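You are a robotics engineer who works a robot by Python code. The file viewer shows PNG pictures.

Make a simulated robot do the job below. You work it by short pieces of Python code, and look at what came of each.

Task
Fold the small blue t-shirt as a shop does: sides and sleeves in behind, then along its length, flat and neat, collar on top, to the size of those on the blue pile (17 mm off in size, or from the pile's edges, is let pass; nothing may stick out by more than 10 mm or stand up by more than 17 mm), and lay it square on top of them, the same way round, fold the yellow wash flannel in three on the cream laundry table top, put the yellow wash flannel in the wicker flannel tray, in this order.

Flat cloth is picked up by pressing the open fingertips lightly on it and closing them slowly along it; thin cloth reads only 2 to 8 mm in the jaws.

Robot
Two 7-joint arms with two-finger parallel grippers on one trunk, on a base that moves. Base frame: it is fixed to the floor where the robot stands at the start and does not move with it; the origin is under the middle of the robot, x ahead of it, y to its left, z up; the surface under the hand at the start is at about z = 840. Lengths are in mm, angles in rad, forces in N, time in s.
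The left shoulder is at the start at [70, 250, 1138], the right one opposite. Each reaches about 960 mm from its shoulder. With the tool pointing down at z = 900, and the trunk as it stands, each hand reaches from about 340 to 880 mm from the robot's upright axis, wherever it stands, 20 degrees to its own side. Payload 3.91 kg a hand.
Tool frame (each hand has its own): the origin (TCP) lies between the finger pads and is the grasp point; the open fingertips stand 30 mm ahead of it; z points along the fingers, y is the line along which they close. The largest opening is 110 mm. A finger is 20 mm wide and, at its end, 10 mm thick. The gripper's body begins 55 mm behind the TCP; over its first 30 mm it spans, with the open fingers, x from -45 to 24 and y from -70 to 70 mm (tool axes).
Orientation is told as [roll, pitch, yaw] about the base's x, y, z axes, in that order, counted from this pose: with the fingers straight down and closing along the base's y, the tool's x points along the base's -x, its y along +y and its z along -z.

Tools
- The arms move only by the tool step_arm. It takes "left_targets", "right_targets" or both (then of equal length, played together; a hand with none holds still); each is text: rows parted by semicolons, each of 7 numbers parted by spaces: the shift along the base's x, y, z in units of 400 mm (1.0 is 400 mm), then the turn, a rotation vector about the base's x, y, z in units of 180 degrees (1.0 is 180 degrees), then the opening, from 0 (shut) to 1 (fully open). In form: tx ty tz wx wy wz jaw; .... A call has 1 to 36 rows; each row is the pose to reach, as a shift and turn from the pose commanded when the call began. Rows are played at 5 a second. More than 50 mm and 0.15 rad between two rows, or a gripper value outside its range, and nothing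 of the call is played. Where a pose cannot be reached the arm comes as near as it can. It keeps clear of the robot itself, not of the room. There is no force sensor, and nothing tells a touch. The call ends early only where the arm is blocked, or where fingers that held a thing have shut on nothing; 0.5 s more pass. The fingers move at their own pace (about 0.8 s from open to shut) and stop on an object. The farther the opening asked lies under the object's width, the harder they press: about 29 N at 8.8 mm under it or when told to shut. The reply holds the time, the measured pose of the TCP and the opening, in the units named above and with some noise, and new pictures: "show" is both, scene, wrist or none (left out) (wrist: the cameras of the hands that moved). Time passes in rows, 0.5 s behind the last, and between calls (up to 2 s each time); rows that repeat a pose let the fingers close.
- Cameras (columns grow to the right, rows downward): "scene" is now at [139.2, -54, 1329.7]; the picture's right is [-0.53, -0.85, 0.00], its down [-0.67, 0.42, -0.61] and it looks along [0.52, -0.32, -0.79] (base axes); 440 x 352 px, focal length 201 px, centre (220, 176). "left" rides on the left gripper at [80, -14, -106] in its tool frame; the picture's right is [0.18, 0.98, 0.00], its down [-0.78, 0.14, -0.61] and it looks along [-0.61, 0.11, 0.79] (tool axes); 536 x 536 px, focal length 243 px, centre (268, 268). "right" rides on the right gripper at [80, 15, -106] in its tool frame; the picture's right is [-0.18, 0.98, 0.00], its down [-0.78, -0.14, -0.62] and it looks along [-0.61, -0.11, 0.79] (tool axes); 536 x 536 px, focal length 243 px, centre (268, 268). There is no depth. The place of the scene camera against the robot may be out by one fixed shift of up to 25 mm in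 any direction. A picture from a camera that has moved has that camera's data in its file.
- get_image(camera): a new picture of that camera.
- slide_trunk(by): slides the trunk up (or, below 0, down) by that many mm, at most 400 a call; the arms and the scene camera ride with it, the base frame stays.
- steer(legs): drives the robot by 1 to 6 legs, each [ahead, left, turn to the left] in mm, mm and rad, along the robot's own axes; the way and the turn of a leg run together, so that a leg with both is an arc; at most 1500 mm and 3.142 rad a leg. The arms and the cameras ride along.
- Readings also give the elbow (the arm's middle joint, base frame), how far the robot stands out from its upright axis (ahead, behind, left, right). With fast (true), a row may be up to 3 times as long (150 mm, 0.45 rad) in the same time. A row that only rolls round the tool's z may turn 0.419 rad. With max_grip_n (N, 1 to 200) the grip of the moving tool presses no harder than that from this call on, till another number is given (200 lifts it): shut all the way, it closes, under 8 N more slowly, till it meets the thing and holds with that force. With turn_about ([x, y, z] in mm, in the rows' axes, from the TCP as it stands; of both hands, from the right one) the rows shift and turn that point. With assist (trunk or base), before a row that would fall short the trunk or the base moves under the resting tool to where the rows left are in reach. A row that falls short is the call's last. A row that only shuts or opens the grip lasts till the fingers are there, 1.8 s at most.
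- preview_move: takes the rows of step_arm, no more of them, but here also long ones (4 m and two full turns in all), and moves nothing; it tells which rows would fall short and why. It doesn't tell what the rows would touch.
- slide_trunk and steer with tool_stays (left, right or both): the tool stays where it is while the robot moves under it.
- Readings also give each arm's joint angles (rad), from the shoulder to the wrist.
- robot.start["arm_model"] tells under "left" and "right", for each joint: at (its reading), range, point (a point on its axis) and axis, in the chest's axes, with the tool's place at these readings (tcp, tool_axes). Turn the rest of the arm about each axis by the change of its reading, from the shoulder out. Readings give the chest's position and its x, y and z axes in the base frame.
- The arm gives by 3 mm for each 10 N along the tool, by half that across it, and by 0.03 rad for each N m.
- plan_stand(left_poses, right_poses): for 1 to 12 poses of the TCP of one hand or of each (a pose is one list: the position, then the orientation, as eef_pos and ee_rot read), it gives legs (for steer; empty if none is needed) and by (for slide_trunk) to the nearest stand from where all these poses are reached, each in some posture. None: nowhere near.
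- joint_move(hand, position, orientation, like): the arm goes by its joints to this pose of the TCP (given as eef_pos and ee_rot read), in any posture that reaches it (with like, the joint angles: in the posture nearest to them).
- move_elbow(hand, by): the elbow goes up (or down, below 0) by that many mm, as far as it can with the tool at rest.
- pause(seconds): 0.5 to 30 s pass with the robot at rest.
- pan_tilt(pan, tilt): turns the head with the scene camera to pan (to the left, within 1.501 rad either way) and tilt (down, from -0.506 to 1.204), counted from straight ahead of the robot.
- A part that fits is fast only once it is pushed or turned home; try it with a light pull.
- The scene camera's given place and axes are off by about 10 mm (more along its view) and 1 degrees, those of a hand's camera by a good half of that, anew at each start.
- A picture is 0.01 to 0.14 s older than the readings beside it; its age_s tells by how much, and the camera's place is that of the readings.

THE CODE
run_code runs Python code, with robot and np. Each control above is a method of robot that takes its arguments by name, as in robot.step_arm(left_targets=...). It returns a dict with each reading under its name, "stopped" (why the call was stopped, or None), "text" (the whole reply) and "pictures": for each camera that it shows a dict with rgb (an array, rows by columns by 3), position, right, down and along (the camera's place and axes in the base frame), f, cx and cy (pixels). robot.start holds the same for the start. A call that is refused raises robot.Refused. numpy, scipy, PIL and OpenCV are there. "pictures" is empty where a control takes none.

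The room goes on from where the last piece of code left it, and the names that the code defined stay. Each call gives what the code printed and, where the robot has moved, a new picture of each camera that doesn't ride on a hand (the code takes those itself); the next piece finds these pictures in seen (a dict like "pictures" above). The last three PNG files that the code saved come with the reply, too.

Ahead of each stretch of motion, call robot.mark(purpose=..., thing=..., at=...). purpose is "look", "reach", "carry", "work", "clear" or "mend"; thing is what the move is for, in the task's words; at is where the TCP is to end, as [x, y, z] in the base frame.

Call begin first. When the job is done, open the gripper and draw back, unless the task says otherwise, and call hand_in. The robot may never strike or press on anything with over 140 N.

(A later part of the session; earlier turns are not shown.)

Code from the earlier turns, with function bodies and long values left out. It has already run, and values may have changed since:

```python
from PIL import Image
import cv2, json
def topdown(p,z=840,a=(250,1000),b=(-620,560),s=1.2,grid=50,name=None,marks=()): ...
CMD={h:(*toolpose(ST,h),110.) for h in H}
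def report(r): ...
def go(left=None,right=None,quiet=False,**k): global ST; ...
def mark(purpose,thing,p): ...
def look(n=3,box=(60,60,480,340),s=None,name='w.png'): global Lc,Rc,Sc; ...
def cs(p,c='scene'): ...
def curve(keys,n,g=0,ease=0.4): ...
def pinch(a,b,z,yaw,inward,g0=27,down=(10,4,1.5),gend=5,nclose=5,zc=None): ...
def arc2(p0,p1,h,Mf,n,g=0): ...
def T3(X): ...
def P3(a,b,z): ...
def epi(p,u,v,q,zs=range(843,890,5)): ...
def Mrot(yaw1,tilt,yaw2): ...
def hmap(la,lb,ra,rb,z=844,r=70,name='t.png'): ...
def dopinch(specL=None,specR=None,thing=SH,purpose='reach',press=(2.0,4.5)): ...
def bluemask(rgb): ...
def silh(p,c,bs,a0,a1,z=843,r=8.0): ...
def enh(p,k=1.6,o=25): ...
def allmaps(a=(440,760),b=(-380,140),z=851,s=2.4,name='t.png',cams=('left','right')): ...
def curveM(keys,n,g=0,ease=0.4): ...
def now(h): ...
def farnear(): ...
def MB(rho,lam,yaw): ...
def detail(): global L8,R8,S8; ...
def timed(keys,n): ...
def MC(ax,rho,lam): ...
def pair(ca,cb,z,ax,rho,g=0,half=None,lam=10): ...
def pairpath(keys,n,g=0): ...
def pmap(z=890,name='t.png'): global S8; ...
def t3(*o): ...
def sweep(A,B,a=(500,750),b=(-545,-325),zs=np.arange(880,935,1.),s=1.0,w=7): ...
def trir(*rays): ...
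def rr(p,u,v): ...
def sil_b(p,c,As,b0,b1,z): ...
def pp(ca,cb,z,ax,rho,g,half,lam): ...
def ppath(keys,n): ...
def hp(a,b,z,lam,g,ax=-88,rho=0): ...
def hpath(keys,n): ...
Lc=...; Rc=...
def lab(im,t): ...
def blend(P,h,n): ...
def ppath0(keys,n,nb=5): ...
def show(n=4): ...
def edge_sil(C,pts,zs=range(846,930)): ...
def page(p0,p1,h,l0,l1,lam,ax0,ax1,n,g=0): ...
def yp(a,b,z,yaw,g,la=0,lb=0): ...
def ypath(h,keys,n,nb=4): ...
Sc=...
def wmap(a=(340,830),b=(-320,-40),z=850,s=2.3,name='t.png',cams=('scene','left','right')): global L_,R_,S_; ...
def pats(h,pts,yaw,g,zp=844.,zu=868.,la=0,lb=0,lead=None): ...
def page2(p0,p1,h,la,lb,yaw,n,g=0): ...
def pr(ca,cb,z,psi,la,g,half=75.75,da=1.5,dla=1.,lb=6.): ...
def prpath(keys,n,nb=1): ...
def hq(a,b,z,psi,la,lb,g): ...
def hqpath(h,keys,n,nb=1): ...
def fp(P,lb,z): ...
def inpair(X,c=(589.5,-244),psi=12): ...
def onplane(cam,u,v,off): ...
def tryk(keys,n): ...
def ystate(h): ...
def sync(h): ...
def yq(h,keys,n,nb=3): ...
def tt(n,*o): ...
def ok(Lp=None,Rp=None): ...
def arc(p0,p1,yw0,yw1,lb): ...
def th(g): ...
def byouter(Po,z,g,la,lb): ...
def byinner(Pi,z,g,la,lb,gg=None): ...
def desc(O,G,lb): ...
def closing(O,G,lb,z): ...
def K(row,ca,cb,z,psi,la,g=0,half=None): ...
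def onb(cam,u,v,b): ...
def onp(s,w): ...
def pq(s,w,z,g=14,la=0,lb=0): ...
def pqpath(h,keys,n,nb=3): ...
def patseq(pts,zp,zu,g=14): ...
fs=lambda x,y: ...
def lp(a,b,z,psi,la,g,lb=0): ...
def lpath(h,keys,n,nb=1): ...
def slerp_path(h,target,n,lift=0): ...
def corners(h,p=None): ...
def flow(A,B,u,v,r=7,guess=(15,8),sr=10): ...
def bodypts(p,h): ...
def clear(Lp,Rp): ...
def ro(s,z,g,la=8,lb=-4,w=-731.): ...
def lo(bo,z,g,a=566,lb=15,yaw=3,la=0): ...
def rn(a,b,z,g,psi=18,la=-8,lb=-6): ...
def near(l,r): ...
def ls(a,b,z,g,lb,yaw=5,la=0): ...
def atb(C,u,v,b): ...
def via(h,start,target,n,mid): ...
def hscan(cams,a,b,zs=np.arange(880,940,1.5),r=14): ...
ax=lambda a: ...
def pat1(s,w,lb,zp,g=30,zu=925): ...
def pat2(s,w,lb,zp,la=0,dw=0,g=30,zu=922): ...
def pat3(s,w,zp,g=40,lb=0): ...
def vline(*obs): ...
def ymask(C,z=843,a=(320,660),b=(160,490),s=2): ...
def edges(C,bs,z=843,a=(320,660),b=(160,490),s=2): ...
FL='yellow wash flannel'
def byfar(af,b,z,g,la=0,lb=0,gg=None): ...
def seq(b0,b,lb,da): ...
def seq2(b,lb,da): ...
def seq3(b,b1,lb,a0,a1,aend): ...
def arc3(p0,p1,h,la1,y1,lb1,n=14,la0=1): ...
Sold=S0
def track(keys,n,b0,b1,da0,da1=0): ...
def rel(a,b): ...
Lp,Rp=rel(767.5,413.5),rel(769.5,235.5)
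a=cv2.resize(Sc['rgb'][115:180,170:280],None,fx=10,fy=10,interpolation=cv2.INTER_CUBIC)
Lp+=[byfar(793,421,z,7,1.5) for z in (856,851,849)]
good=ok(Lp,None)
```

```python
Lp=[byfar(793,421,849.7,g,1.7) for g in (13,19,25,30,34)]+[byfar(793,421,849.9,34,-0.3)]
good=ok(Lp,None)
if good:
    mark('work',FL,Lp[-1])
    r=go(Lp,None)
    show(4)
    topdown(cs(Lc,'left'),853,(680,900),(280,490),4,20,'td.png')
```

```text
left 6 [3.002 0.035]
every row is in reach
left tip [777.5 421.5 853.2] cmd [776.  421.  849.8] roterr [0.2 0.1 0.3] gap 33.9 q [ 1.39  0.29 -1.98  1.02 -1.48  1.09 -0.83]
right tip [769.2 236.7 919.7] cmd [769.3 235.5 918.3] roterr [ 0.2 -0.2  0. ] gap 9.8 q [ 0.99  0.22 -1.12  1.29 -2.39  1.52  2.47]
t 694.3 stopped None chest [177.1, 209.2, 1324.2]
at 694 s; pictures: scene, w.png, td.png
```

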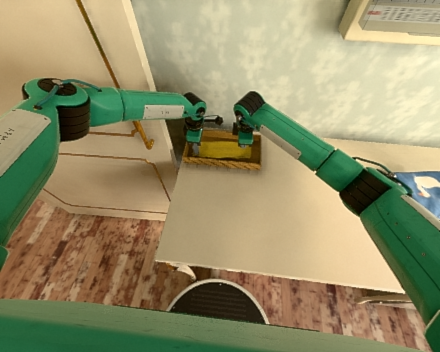

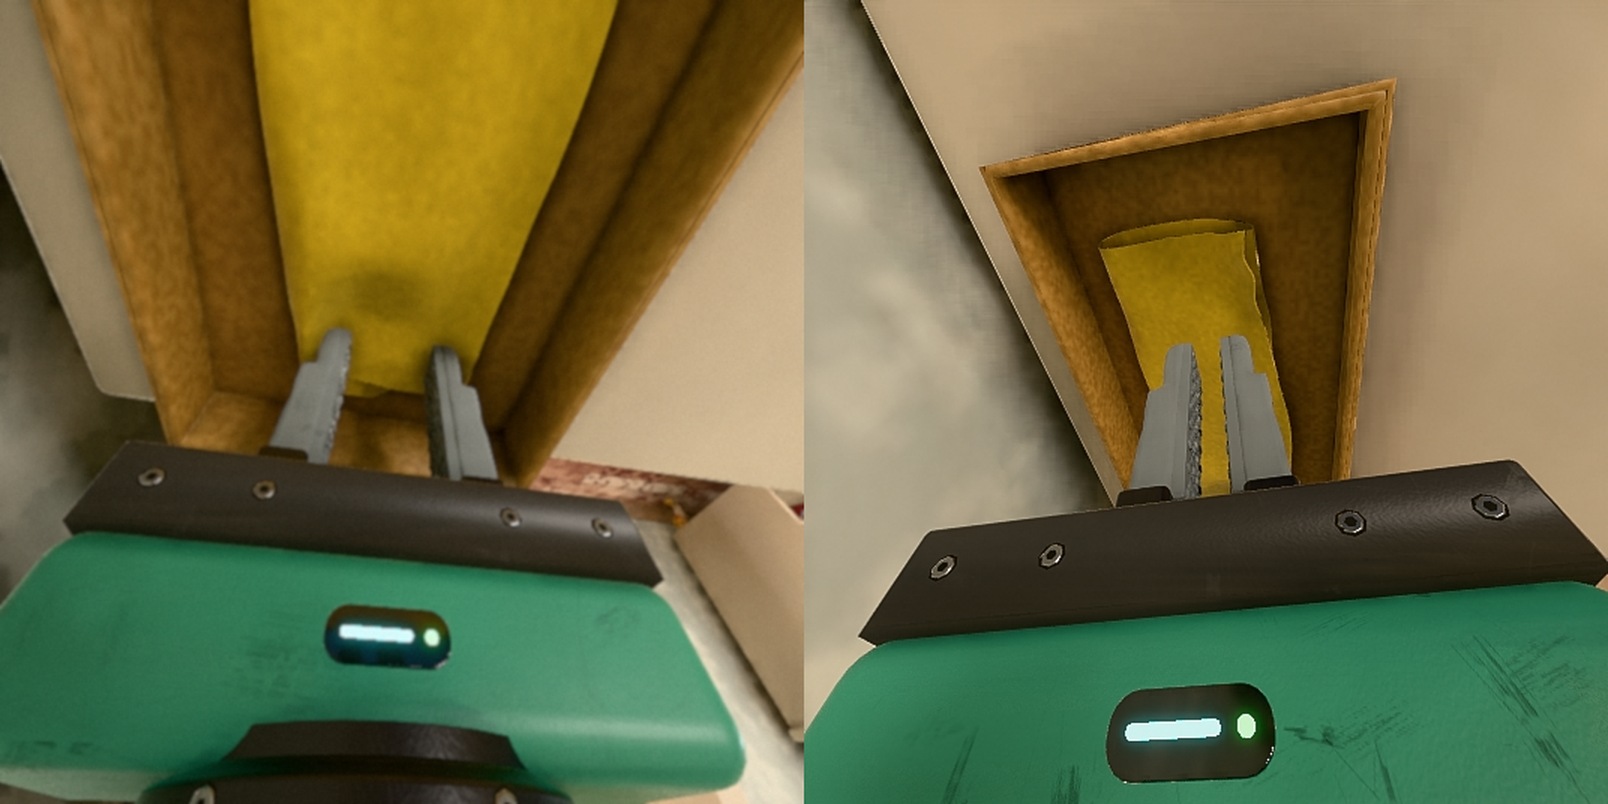

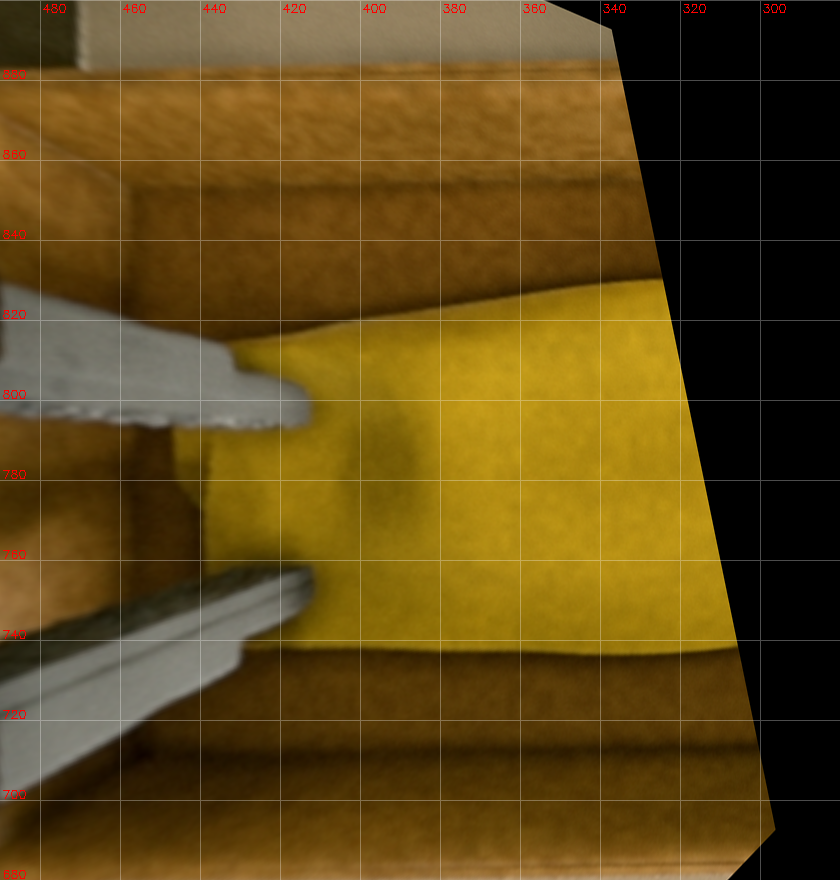

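```python
Lp=[byfar(793,421,z,34,-0.3) for z in (857,870)]
Lp+=via('left',Lp[-1],yp(756,415,930,91,56,-10),4,[(0.4,772,420,900)])
good=ok(Lp,None);print(clear(Lp,[CMD['right']]*len(Lp)))
if good:
    mark('clear',FL,Lp[-1])
    r=go(Lp,None)
    show(8)
    ims=[topdown(cs(C,n_),857,(680,900),(140,490),2.8,20) for C,n_ in ((Lc,'left'),(Rc,'right'))]
    Image.fromarray(np.vstack(ims)).save('td.png')
    for C,n_ in ((Lc,'left'),(Rc,'right')): print(n_,T3(cs(C,n_)['position']))
    a=cv2.resize(Sc['rgb'][115:180,170:280],None,fx=10,fy=10,interpolation=cv2.INTER_CUBIC)
    Image.fromarray(a).save('s.png')
```

```text
left 6 [20.231  0.045]
every row is in reach
[40, 40, 40, 39, 37, 38]
left tip [756.  416.5 930.9] cmd [756. 415. 930.] roterr [0.3 0.3 0.3] gap 56.4 q [ 1.57  0.42 -2.04  1.4  -1.66  1.02 -0.53]
right tip [769.2 236.8 919.6] cmd [769.3 235.5 918.3] roterr [ 0.2 -0.1  0. ] gap 9.8 q [ 0.99  0.22 -1.12  1.28 -2.39  1.52  2.47]
t 696.0 stopped None chest [177.5, 209.1, 1325.0]
left [ 743.1  331.4 1066.5]
right [ 731.4  160.9 1039.7]
at 696 s; pictures: scene, w.png, td.png, s.png
```

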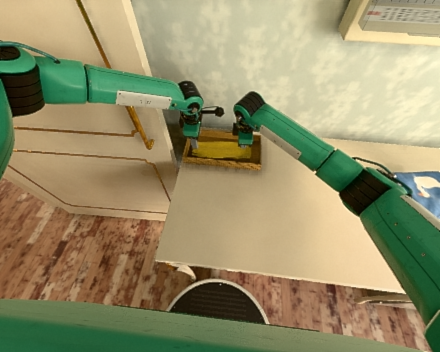

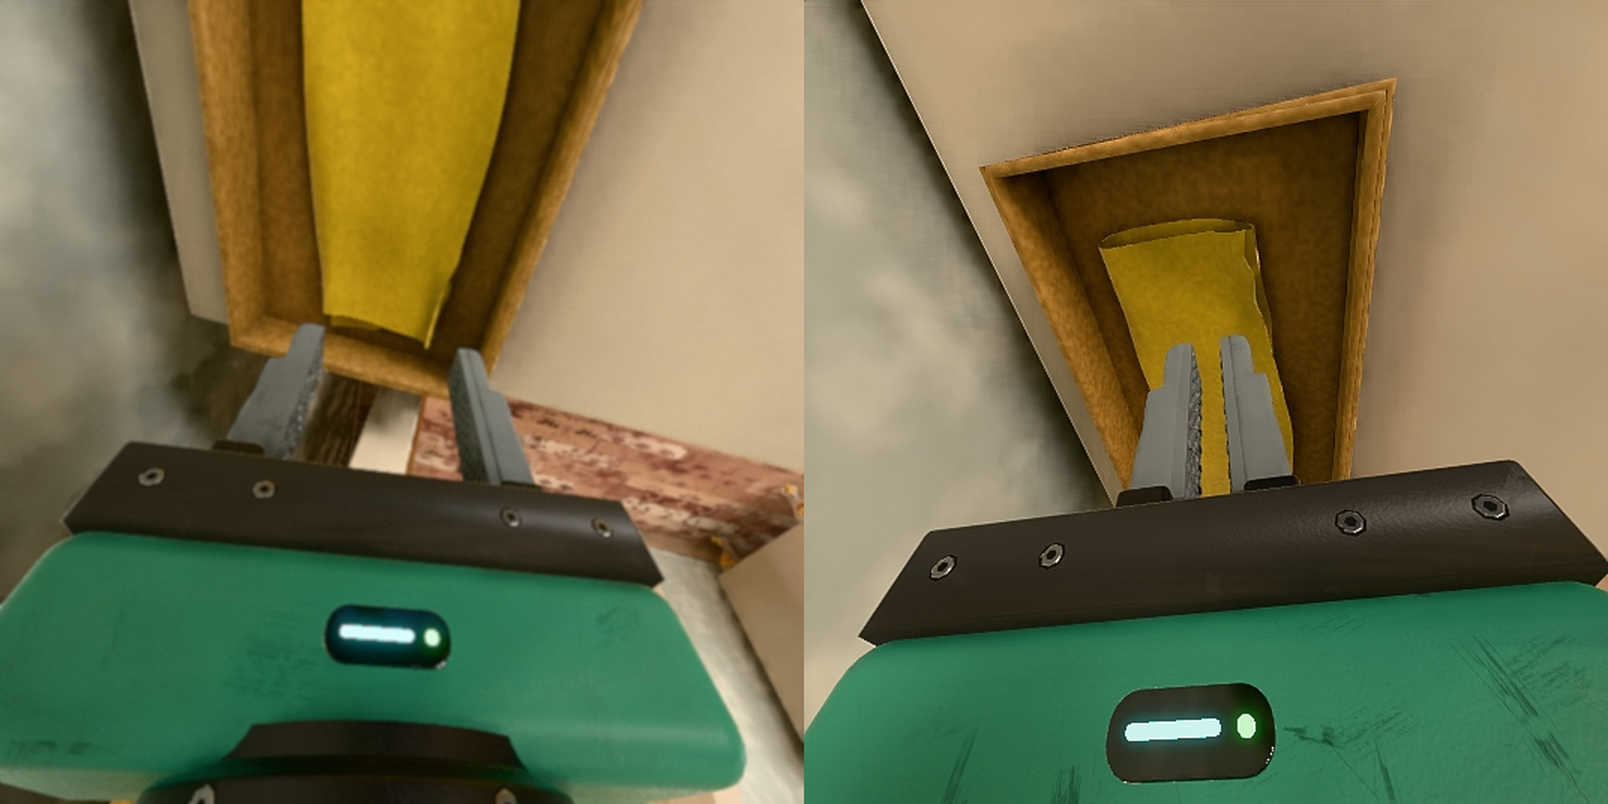

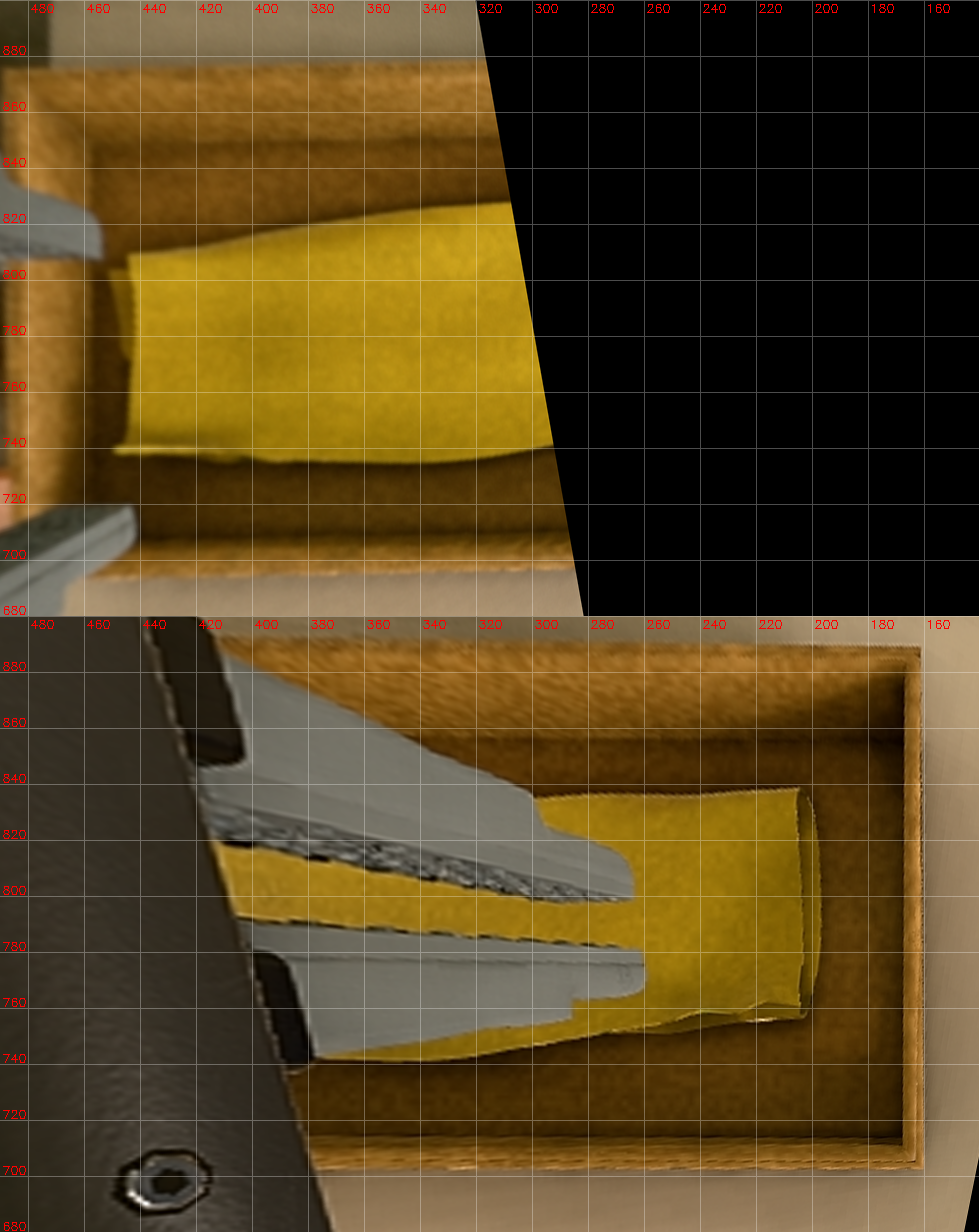

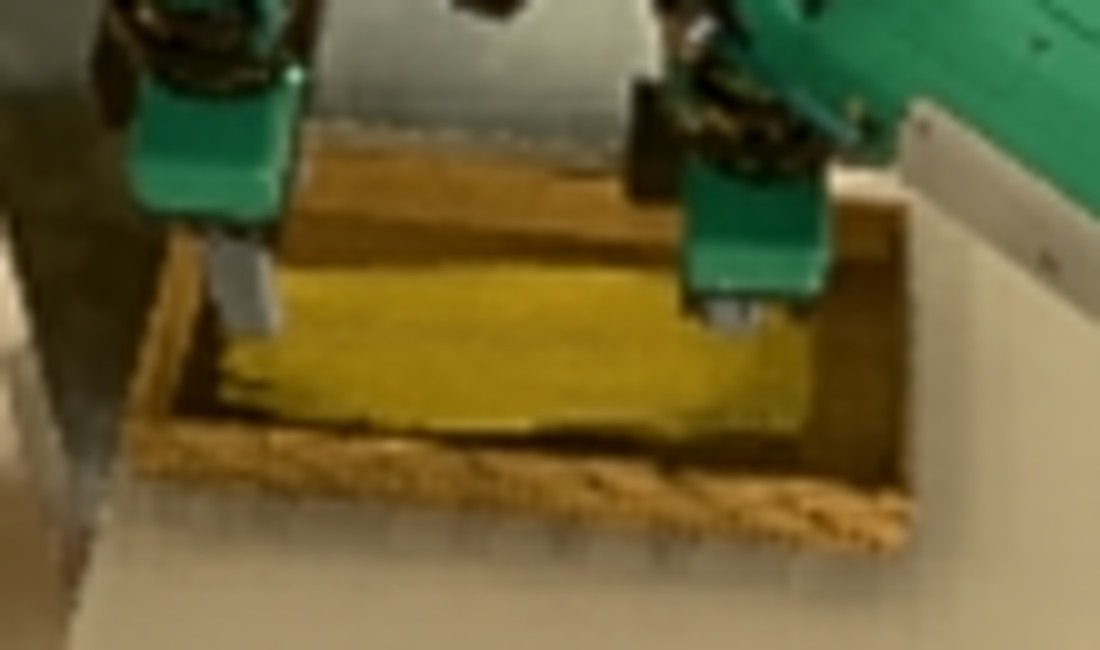

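```python
Lp=via('left',CMD['left'],yp(560,425,1020,91,90,-8),8,[(0.25,725,416,962),(0.7,615,422,1008)])
Rp=via('right',CMD['right'],yp(560,205,1020,91,90,-8),8,[(0.25,736,232,955),(0.7,618,213,1006)])
good=ok(Lp,Rp);print(clear(Lp,Rp))
if good:
    mark('clear',FL,Rp[-1])
    r=go(Lp,Rp)
    show(10)
    ims=[topdown(cs(C,n_),857,(680,900),(140,490),2.8,20) for C,n_ in ((Lc,'left'),(Rc,'right'),(Sc,'scene'))]
    Image.fromarray(np.vstack(ims)).save('td.png')
    Image.fromarray(Sc['rgb']).resize((1320,1056),Image.LANCZOS).save('sc.png')
```

```text
left 8 [36.113  0.005]
right 8 [39.215  0.012]
every row is in reach
[38, 40, 45, 53, 61, 66, 71, 75]
left tip [ 560.9  426.3 1020.5] cmd [ 560.  425. 1020.] roterr [ 0.1 -0.   0.3] gap 90.5 q [ 1.79  0.67 -2.07  2.12 -1.77  1.16 -0.09]
right tip [ 559.   206.3 1021.3] cmd [ 560.  205. 1020.] roterr [-0.1 -0.4  0.1] gap 89.7 q [ 0.88  0.42 -1.04  2.06 -2.23  1.97  2.86]
t 698.6 stopped None chest [176.5, 209.6, 1323.4]
at 699 s; pictures: scene, w.png, td.png, sc.png
```

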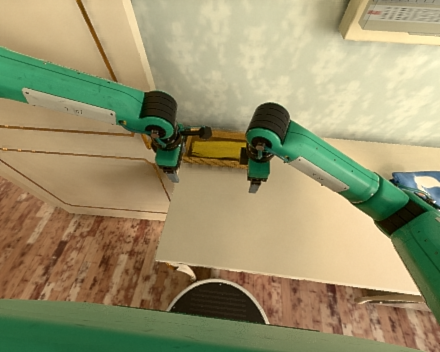

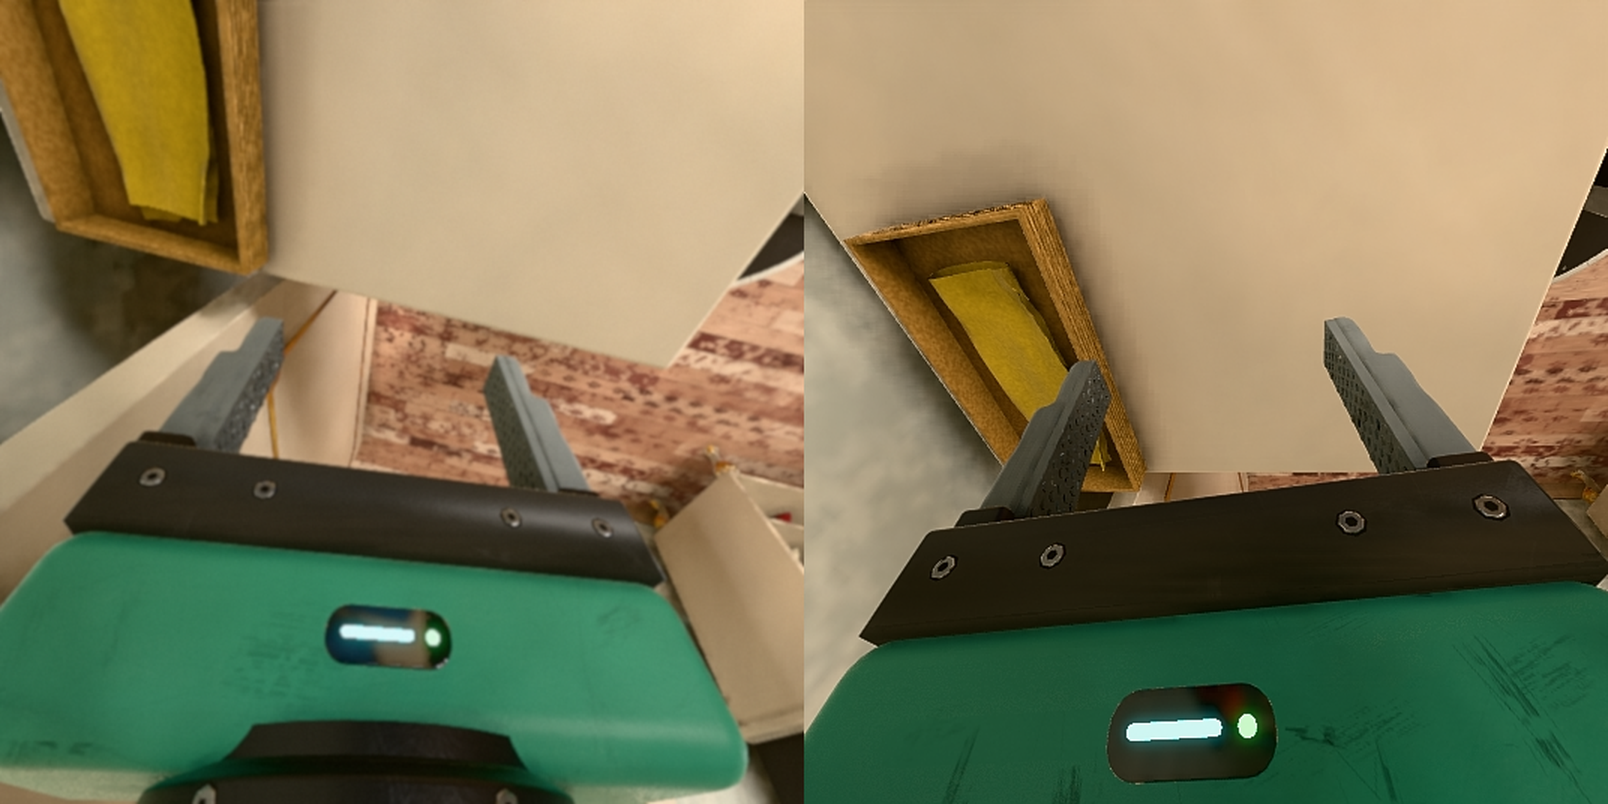

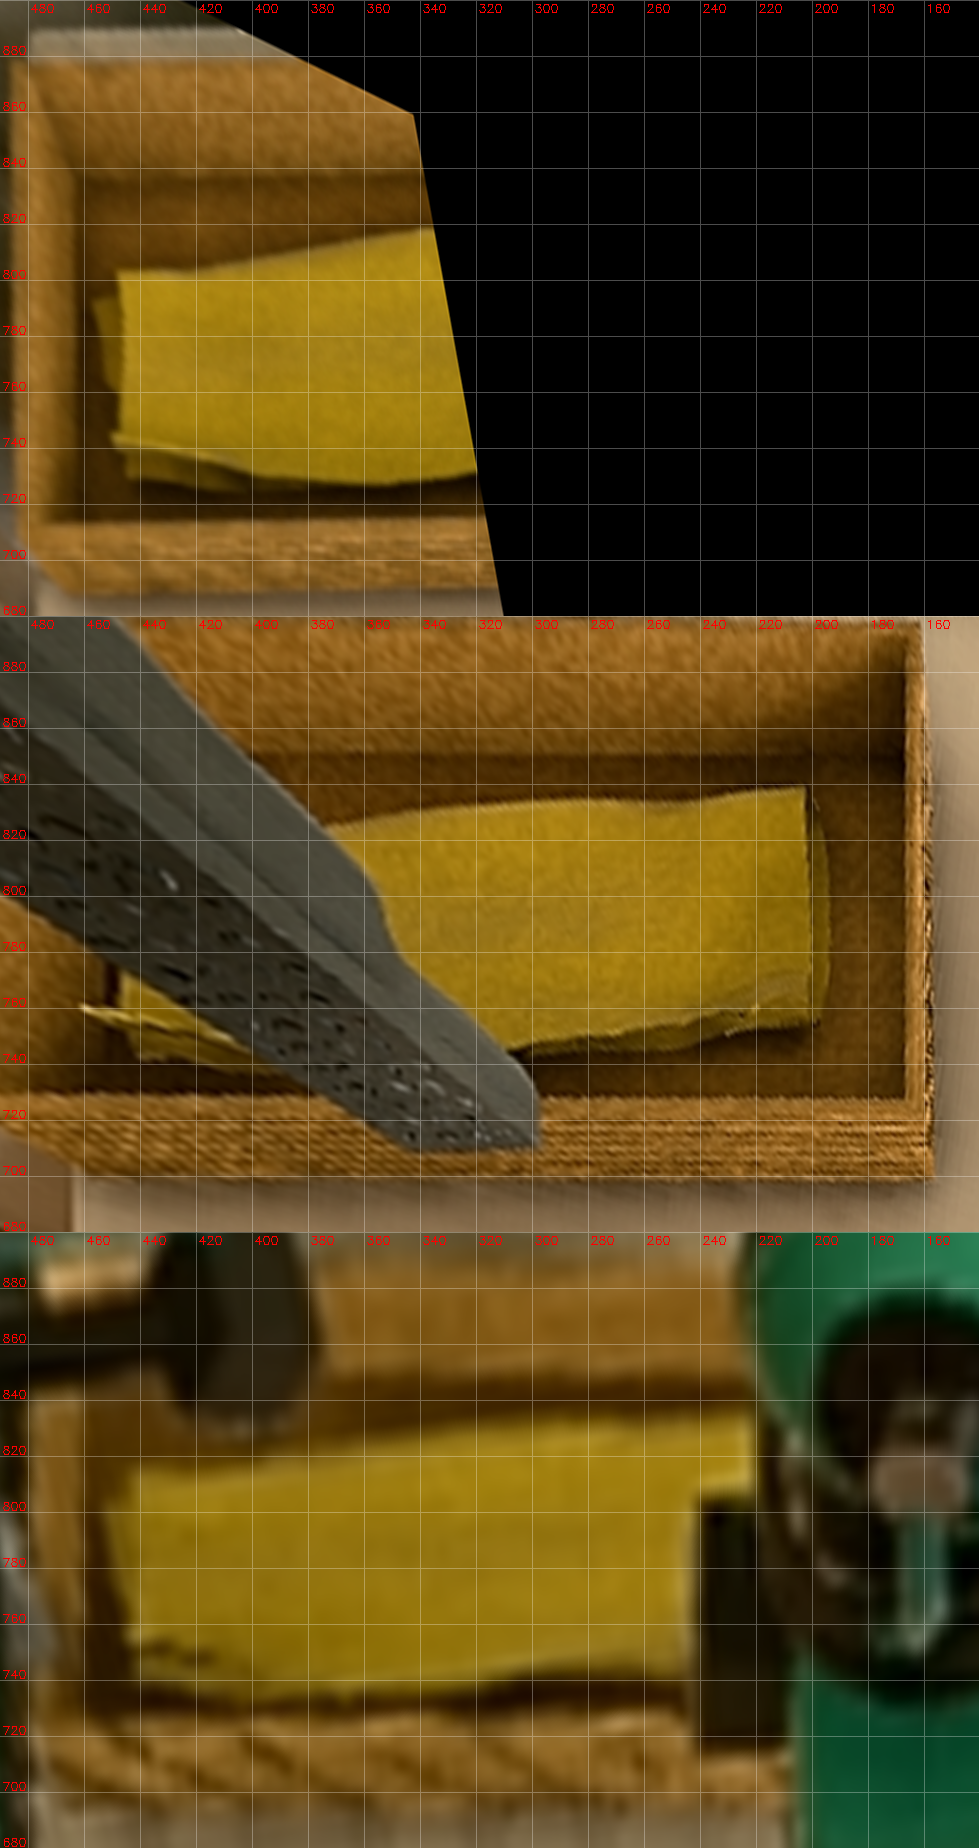

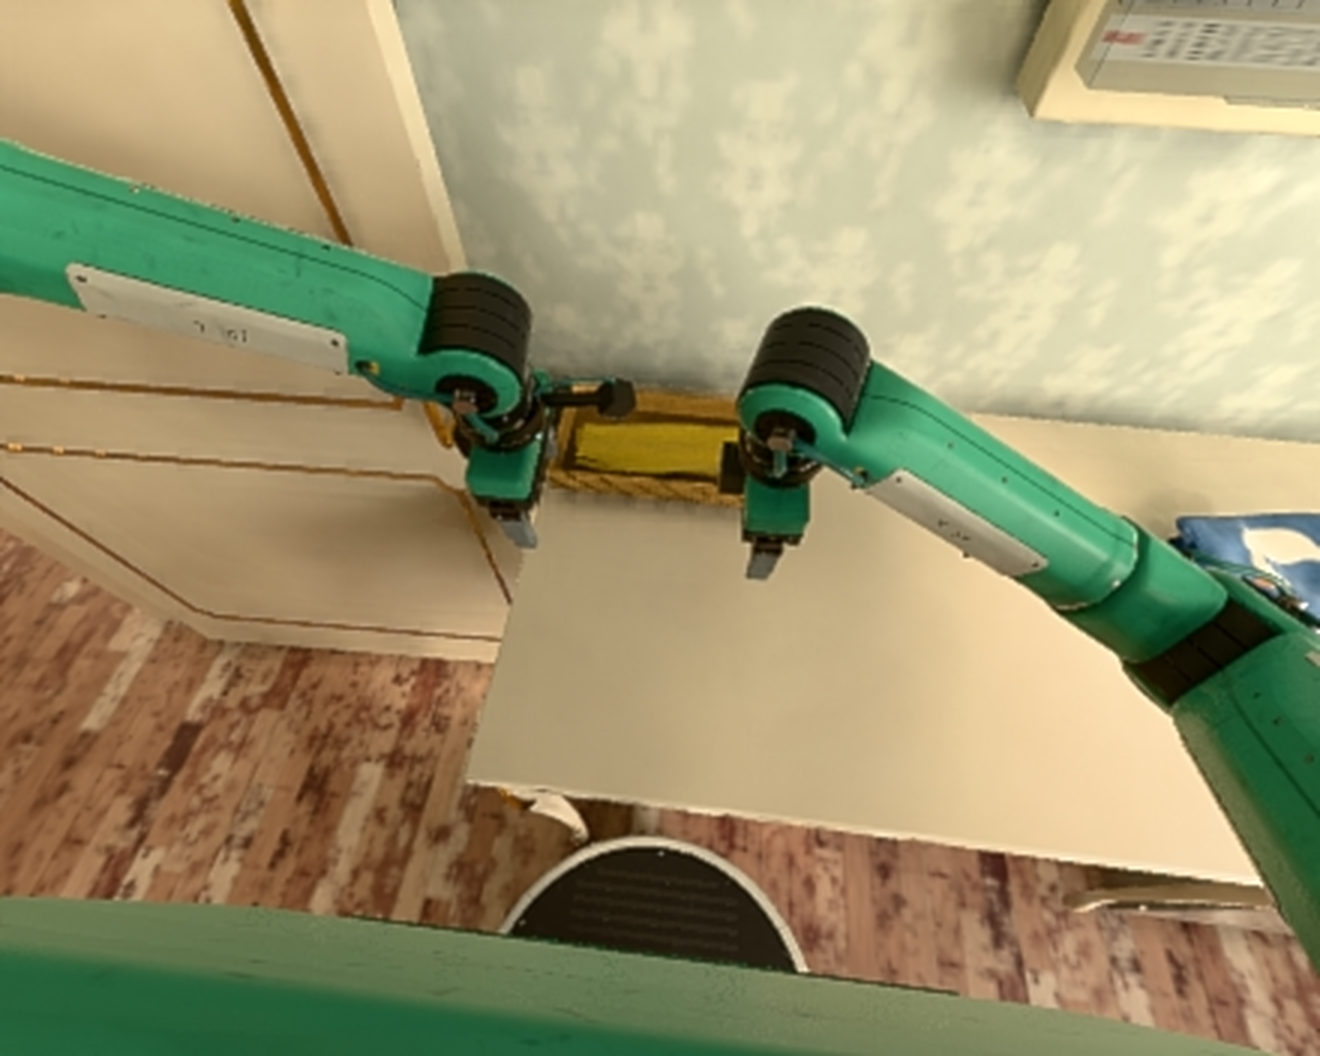

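```python
A=cv2.resize(Sold['rgb'][160:245,375:440],None,fx=9,fy=9,interpolation=cv2.INTER_CUBIC)
Bn=cv2.resize(Sc['rgb'][160:245,375:440],None,fx=9,fy=9,interpolation=cv2.INTER_CUBIC)
Image.fromarray(np.hstack([A,Bn])).save('cmp.png')
a=cv2.resize(Lc['rgb'][0:190,0:190],None,fx=5,fy=5,interpolation=cv2.INTER_CUBIC)
b=cv2.resize(Rc['rgb'][130:320,30:220],None,fx=5,fy=5,interpolation=cv2.INTER_CUBIC)
Image.fromarray(np.clip(np.hstack([a,b]).astype(float)*1.3,0,255).astype(np.uint8)).save('z.png')
```

```text
at 699 s; pictures: cmp.png, z.png
```

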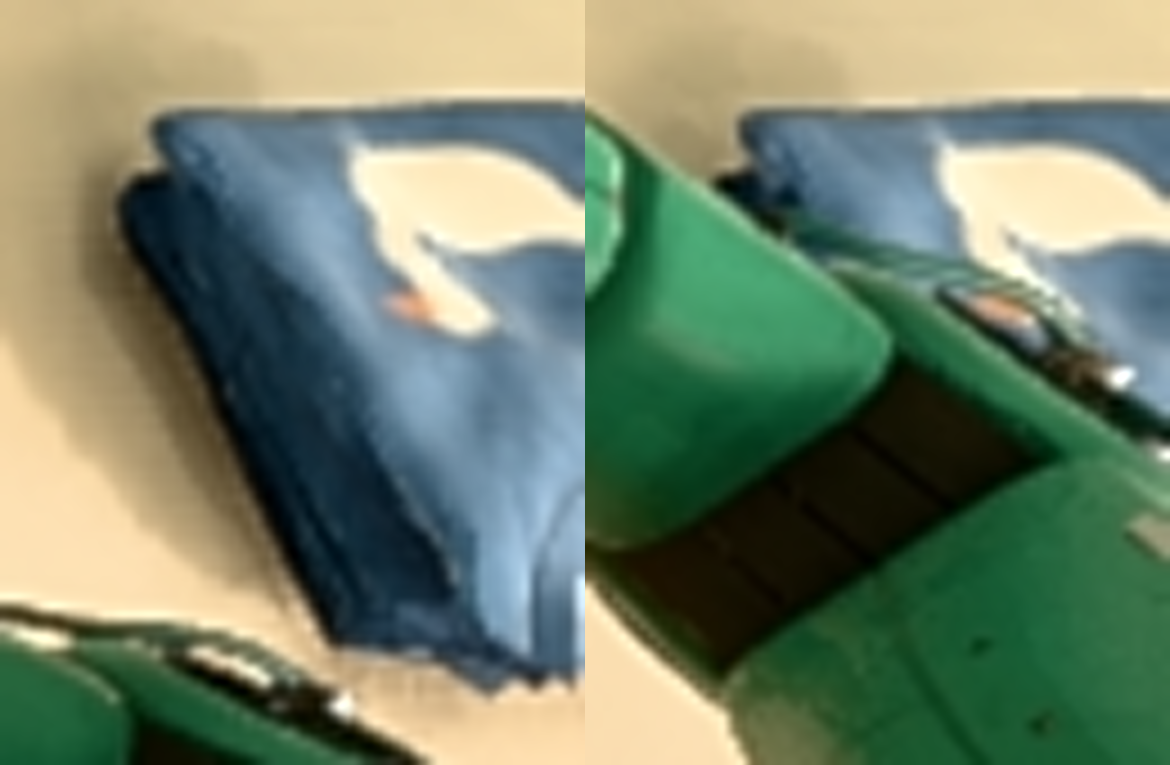

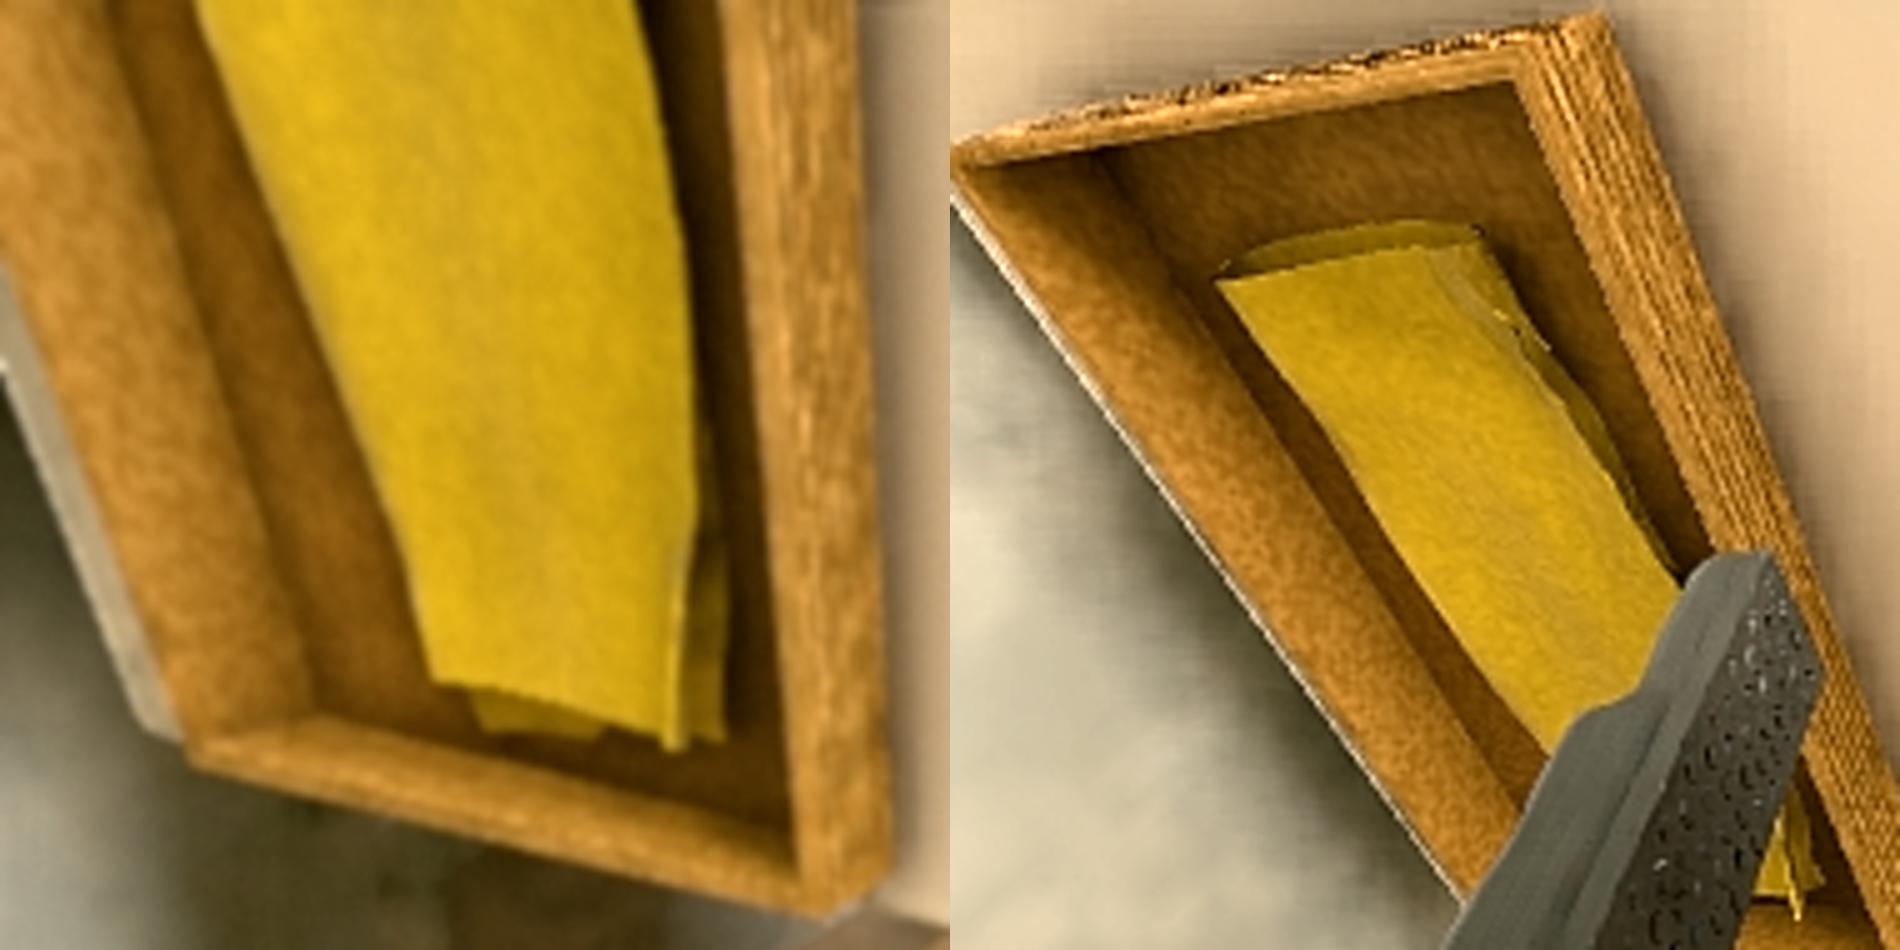

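Request:
hand_in()

```text
Handed in.
```

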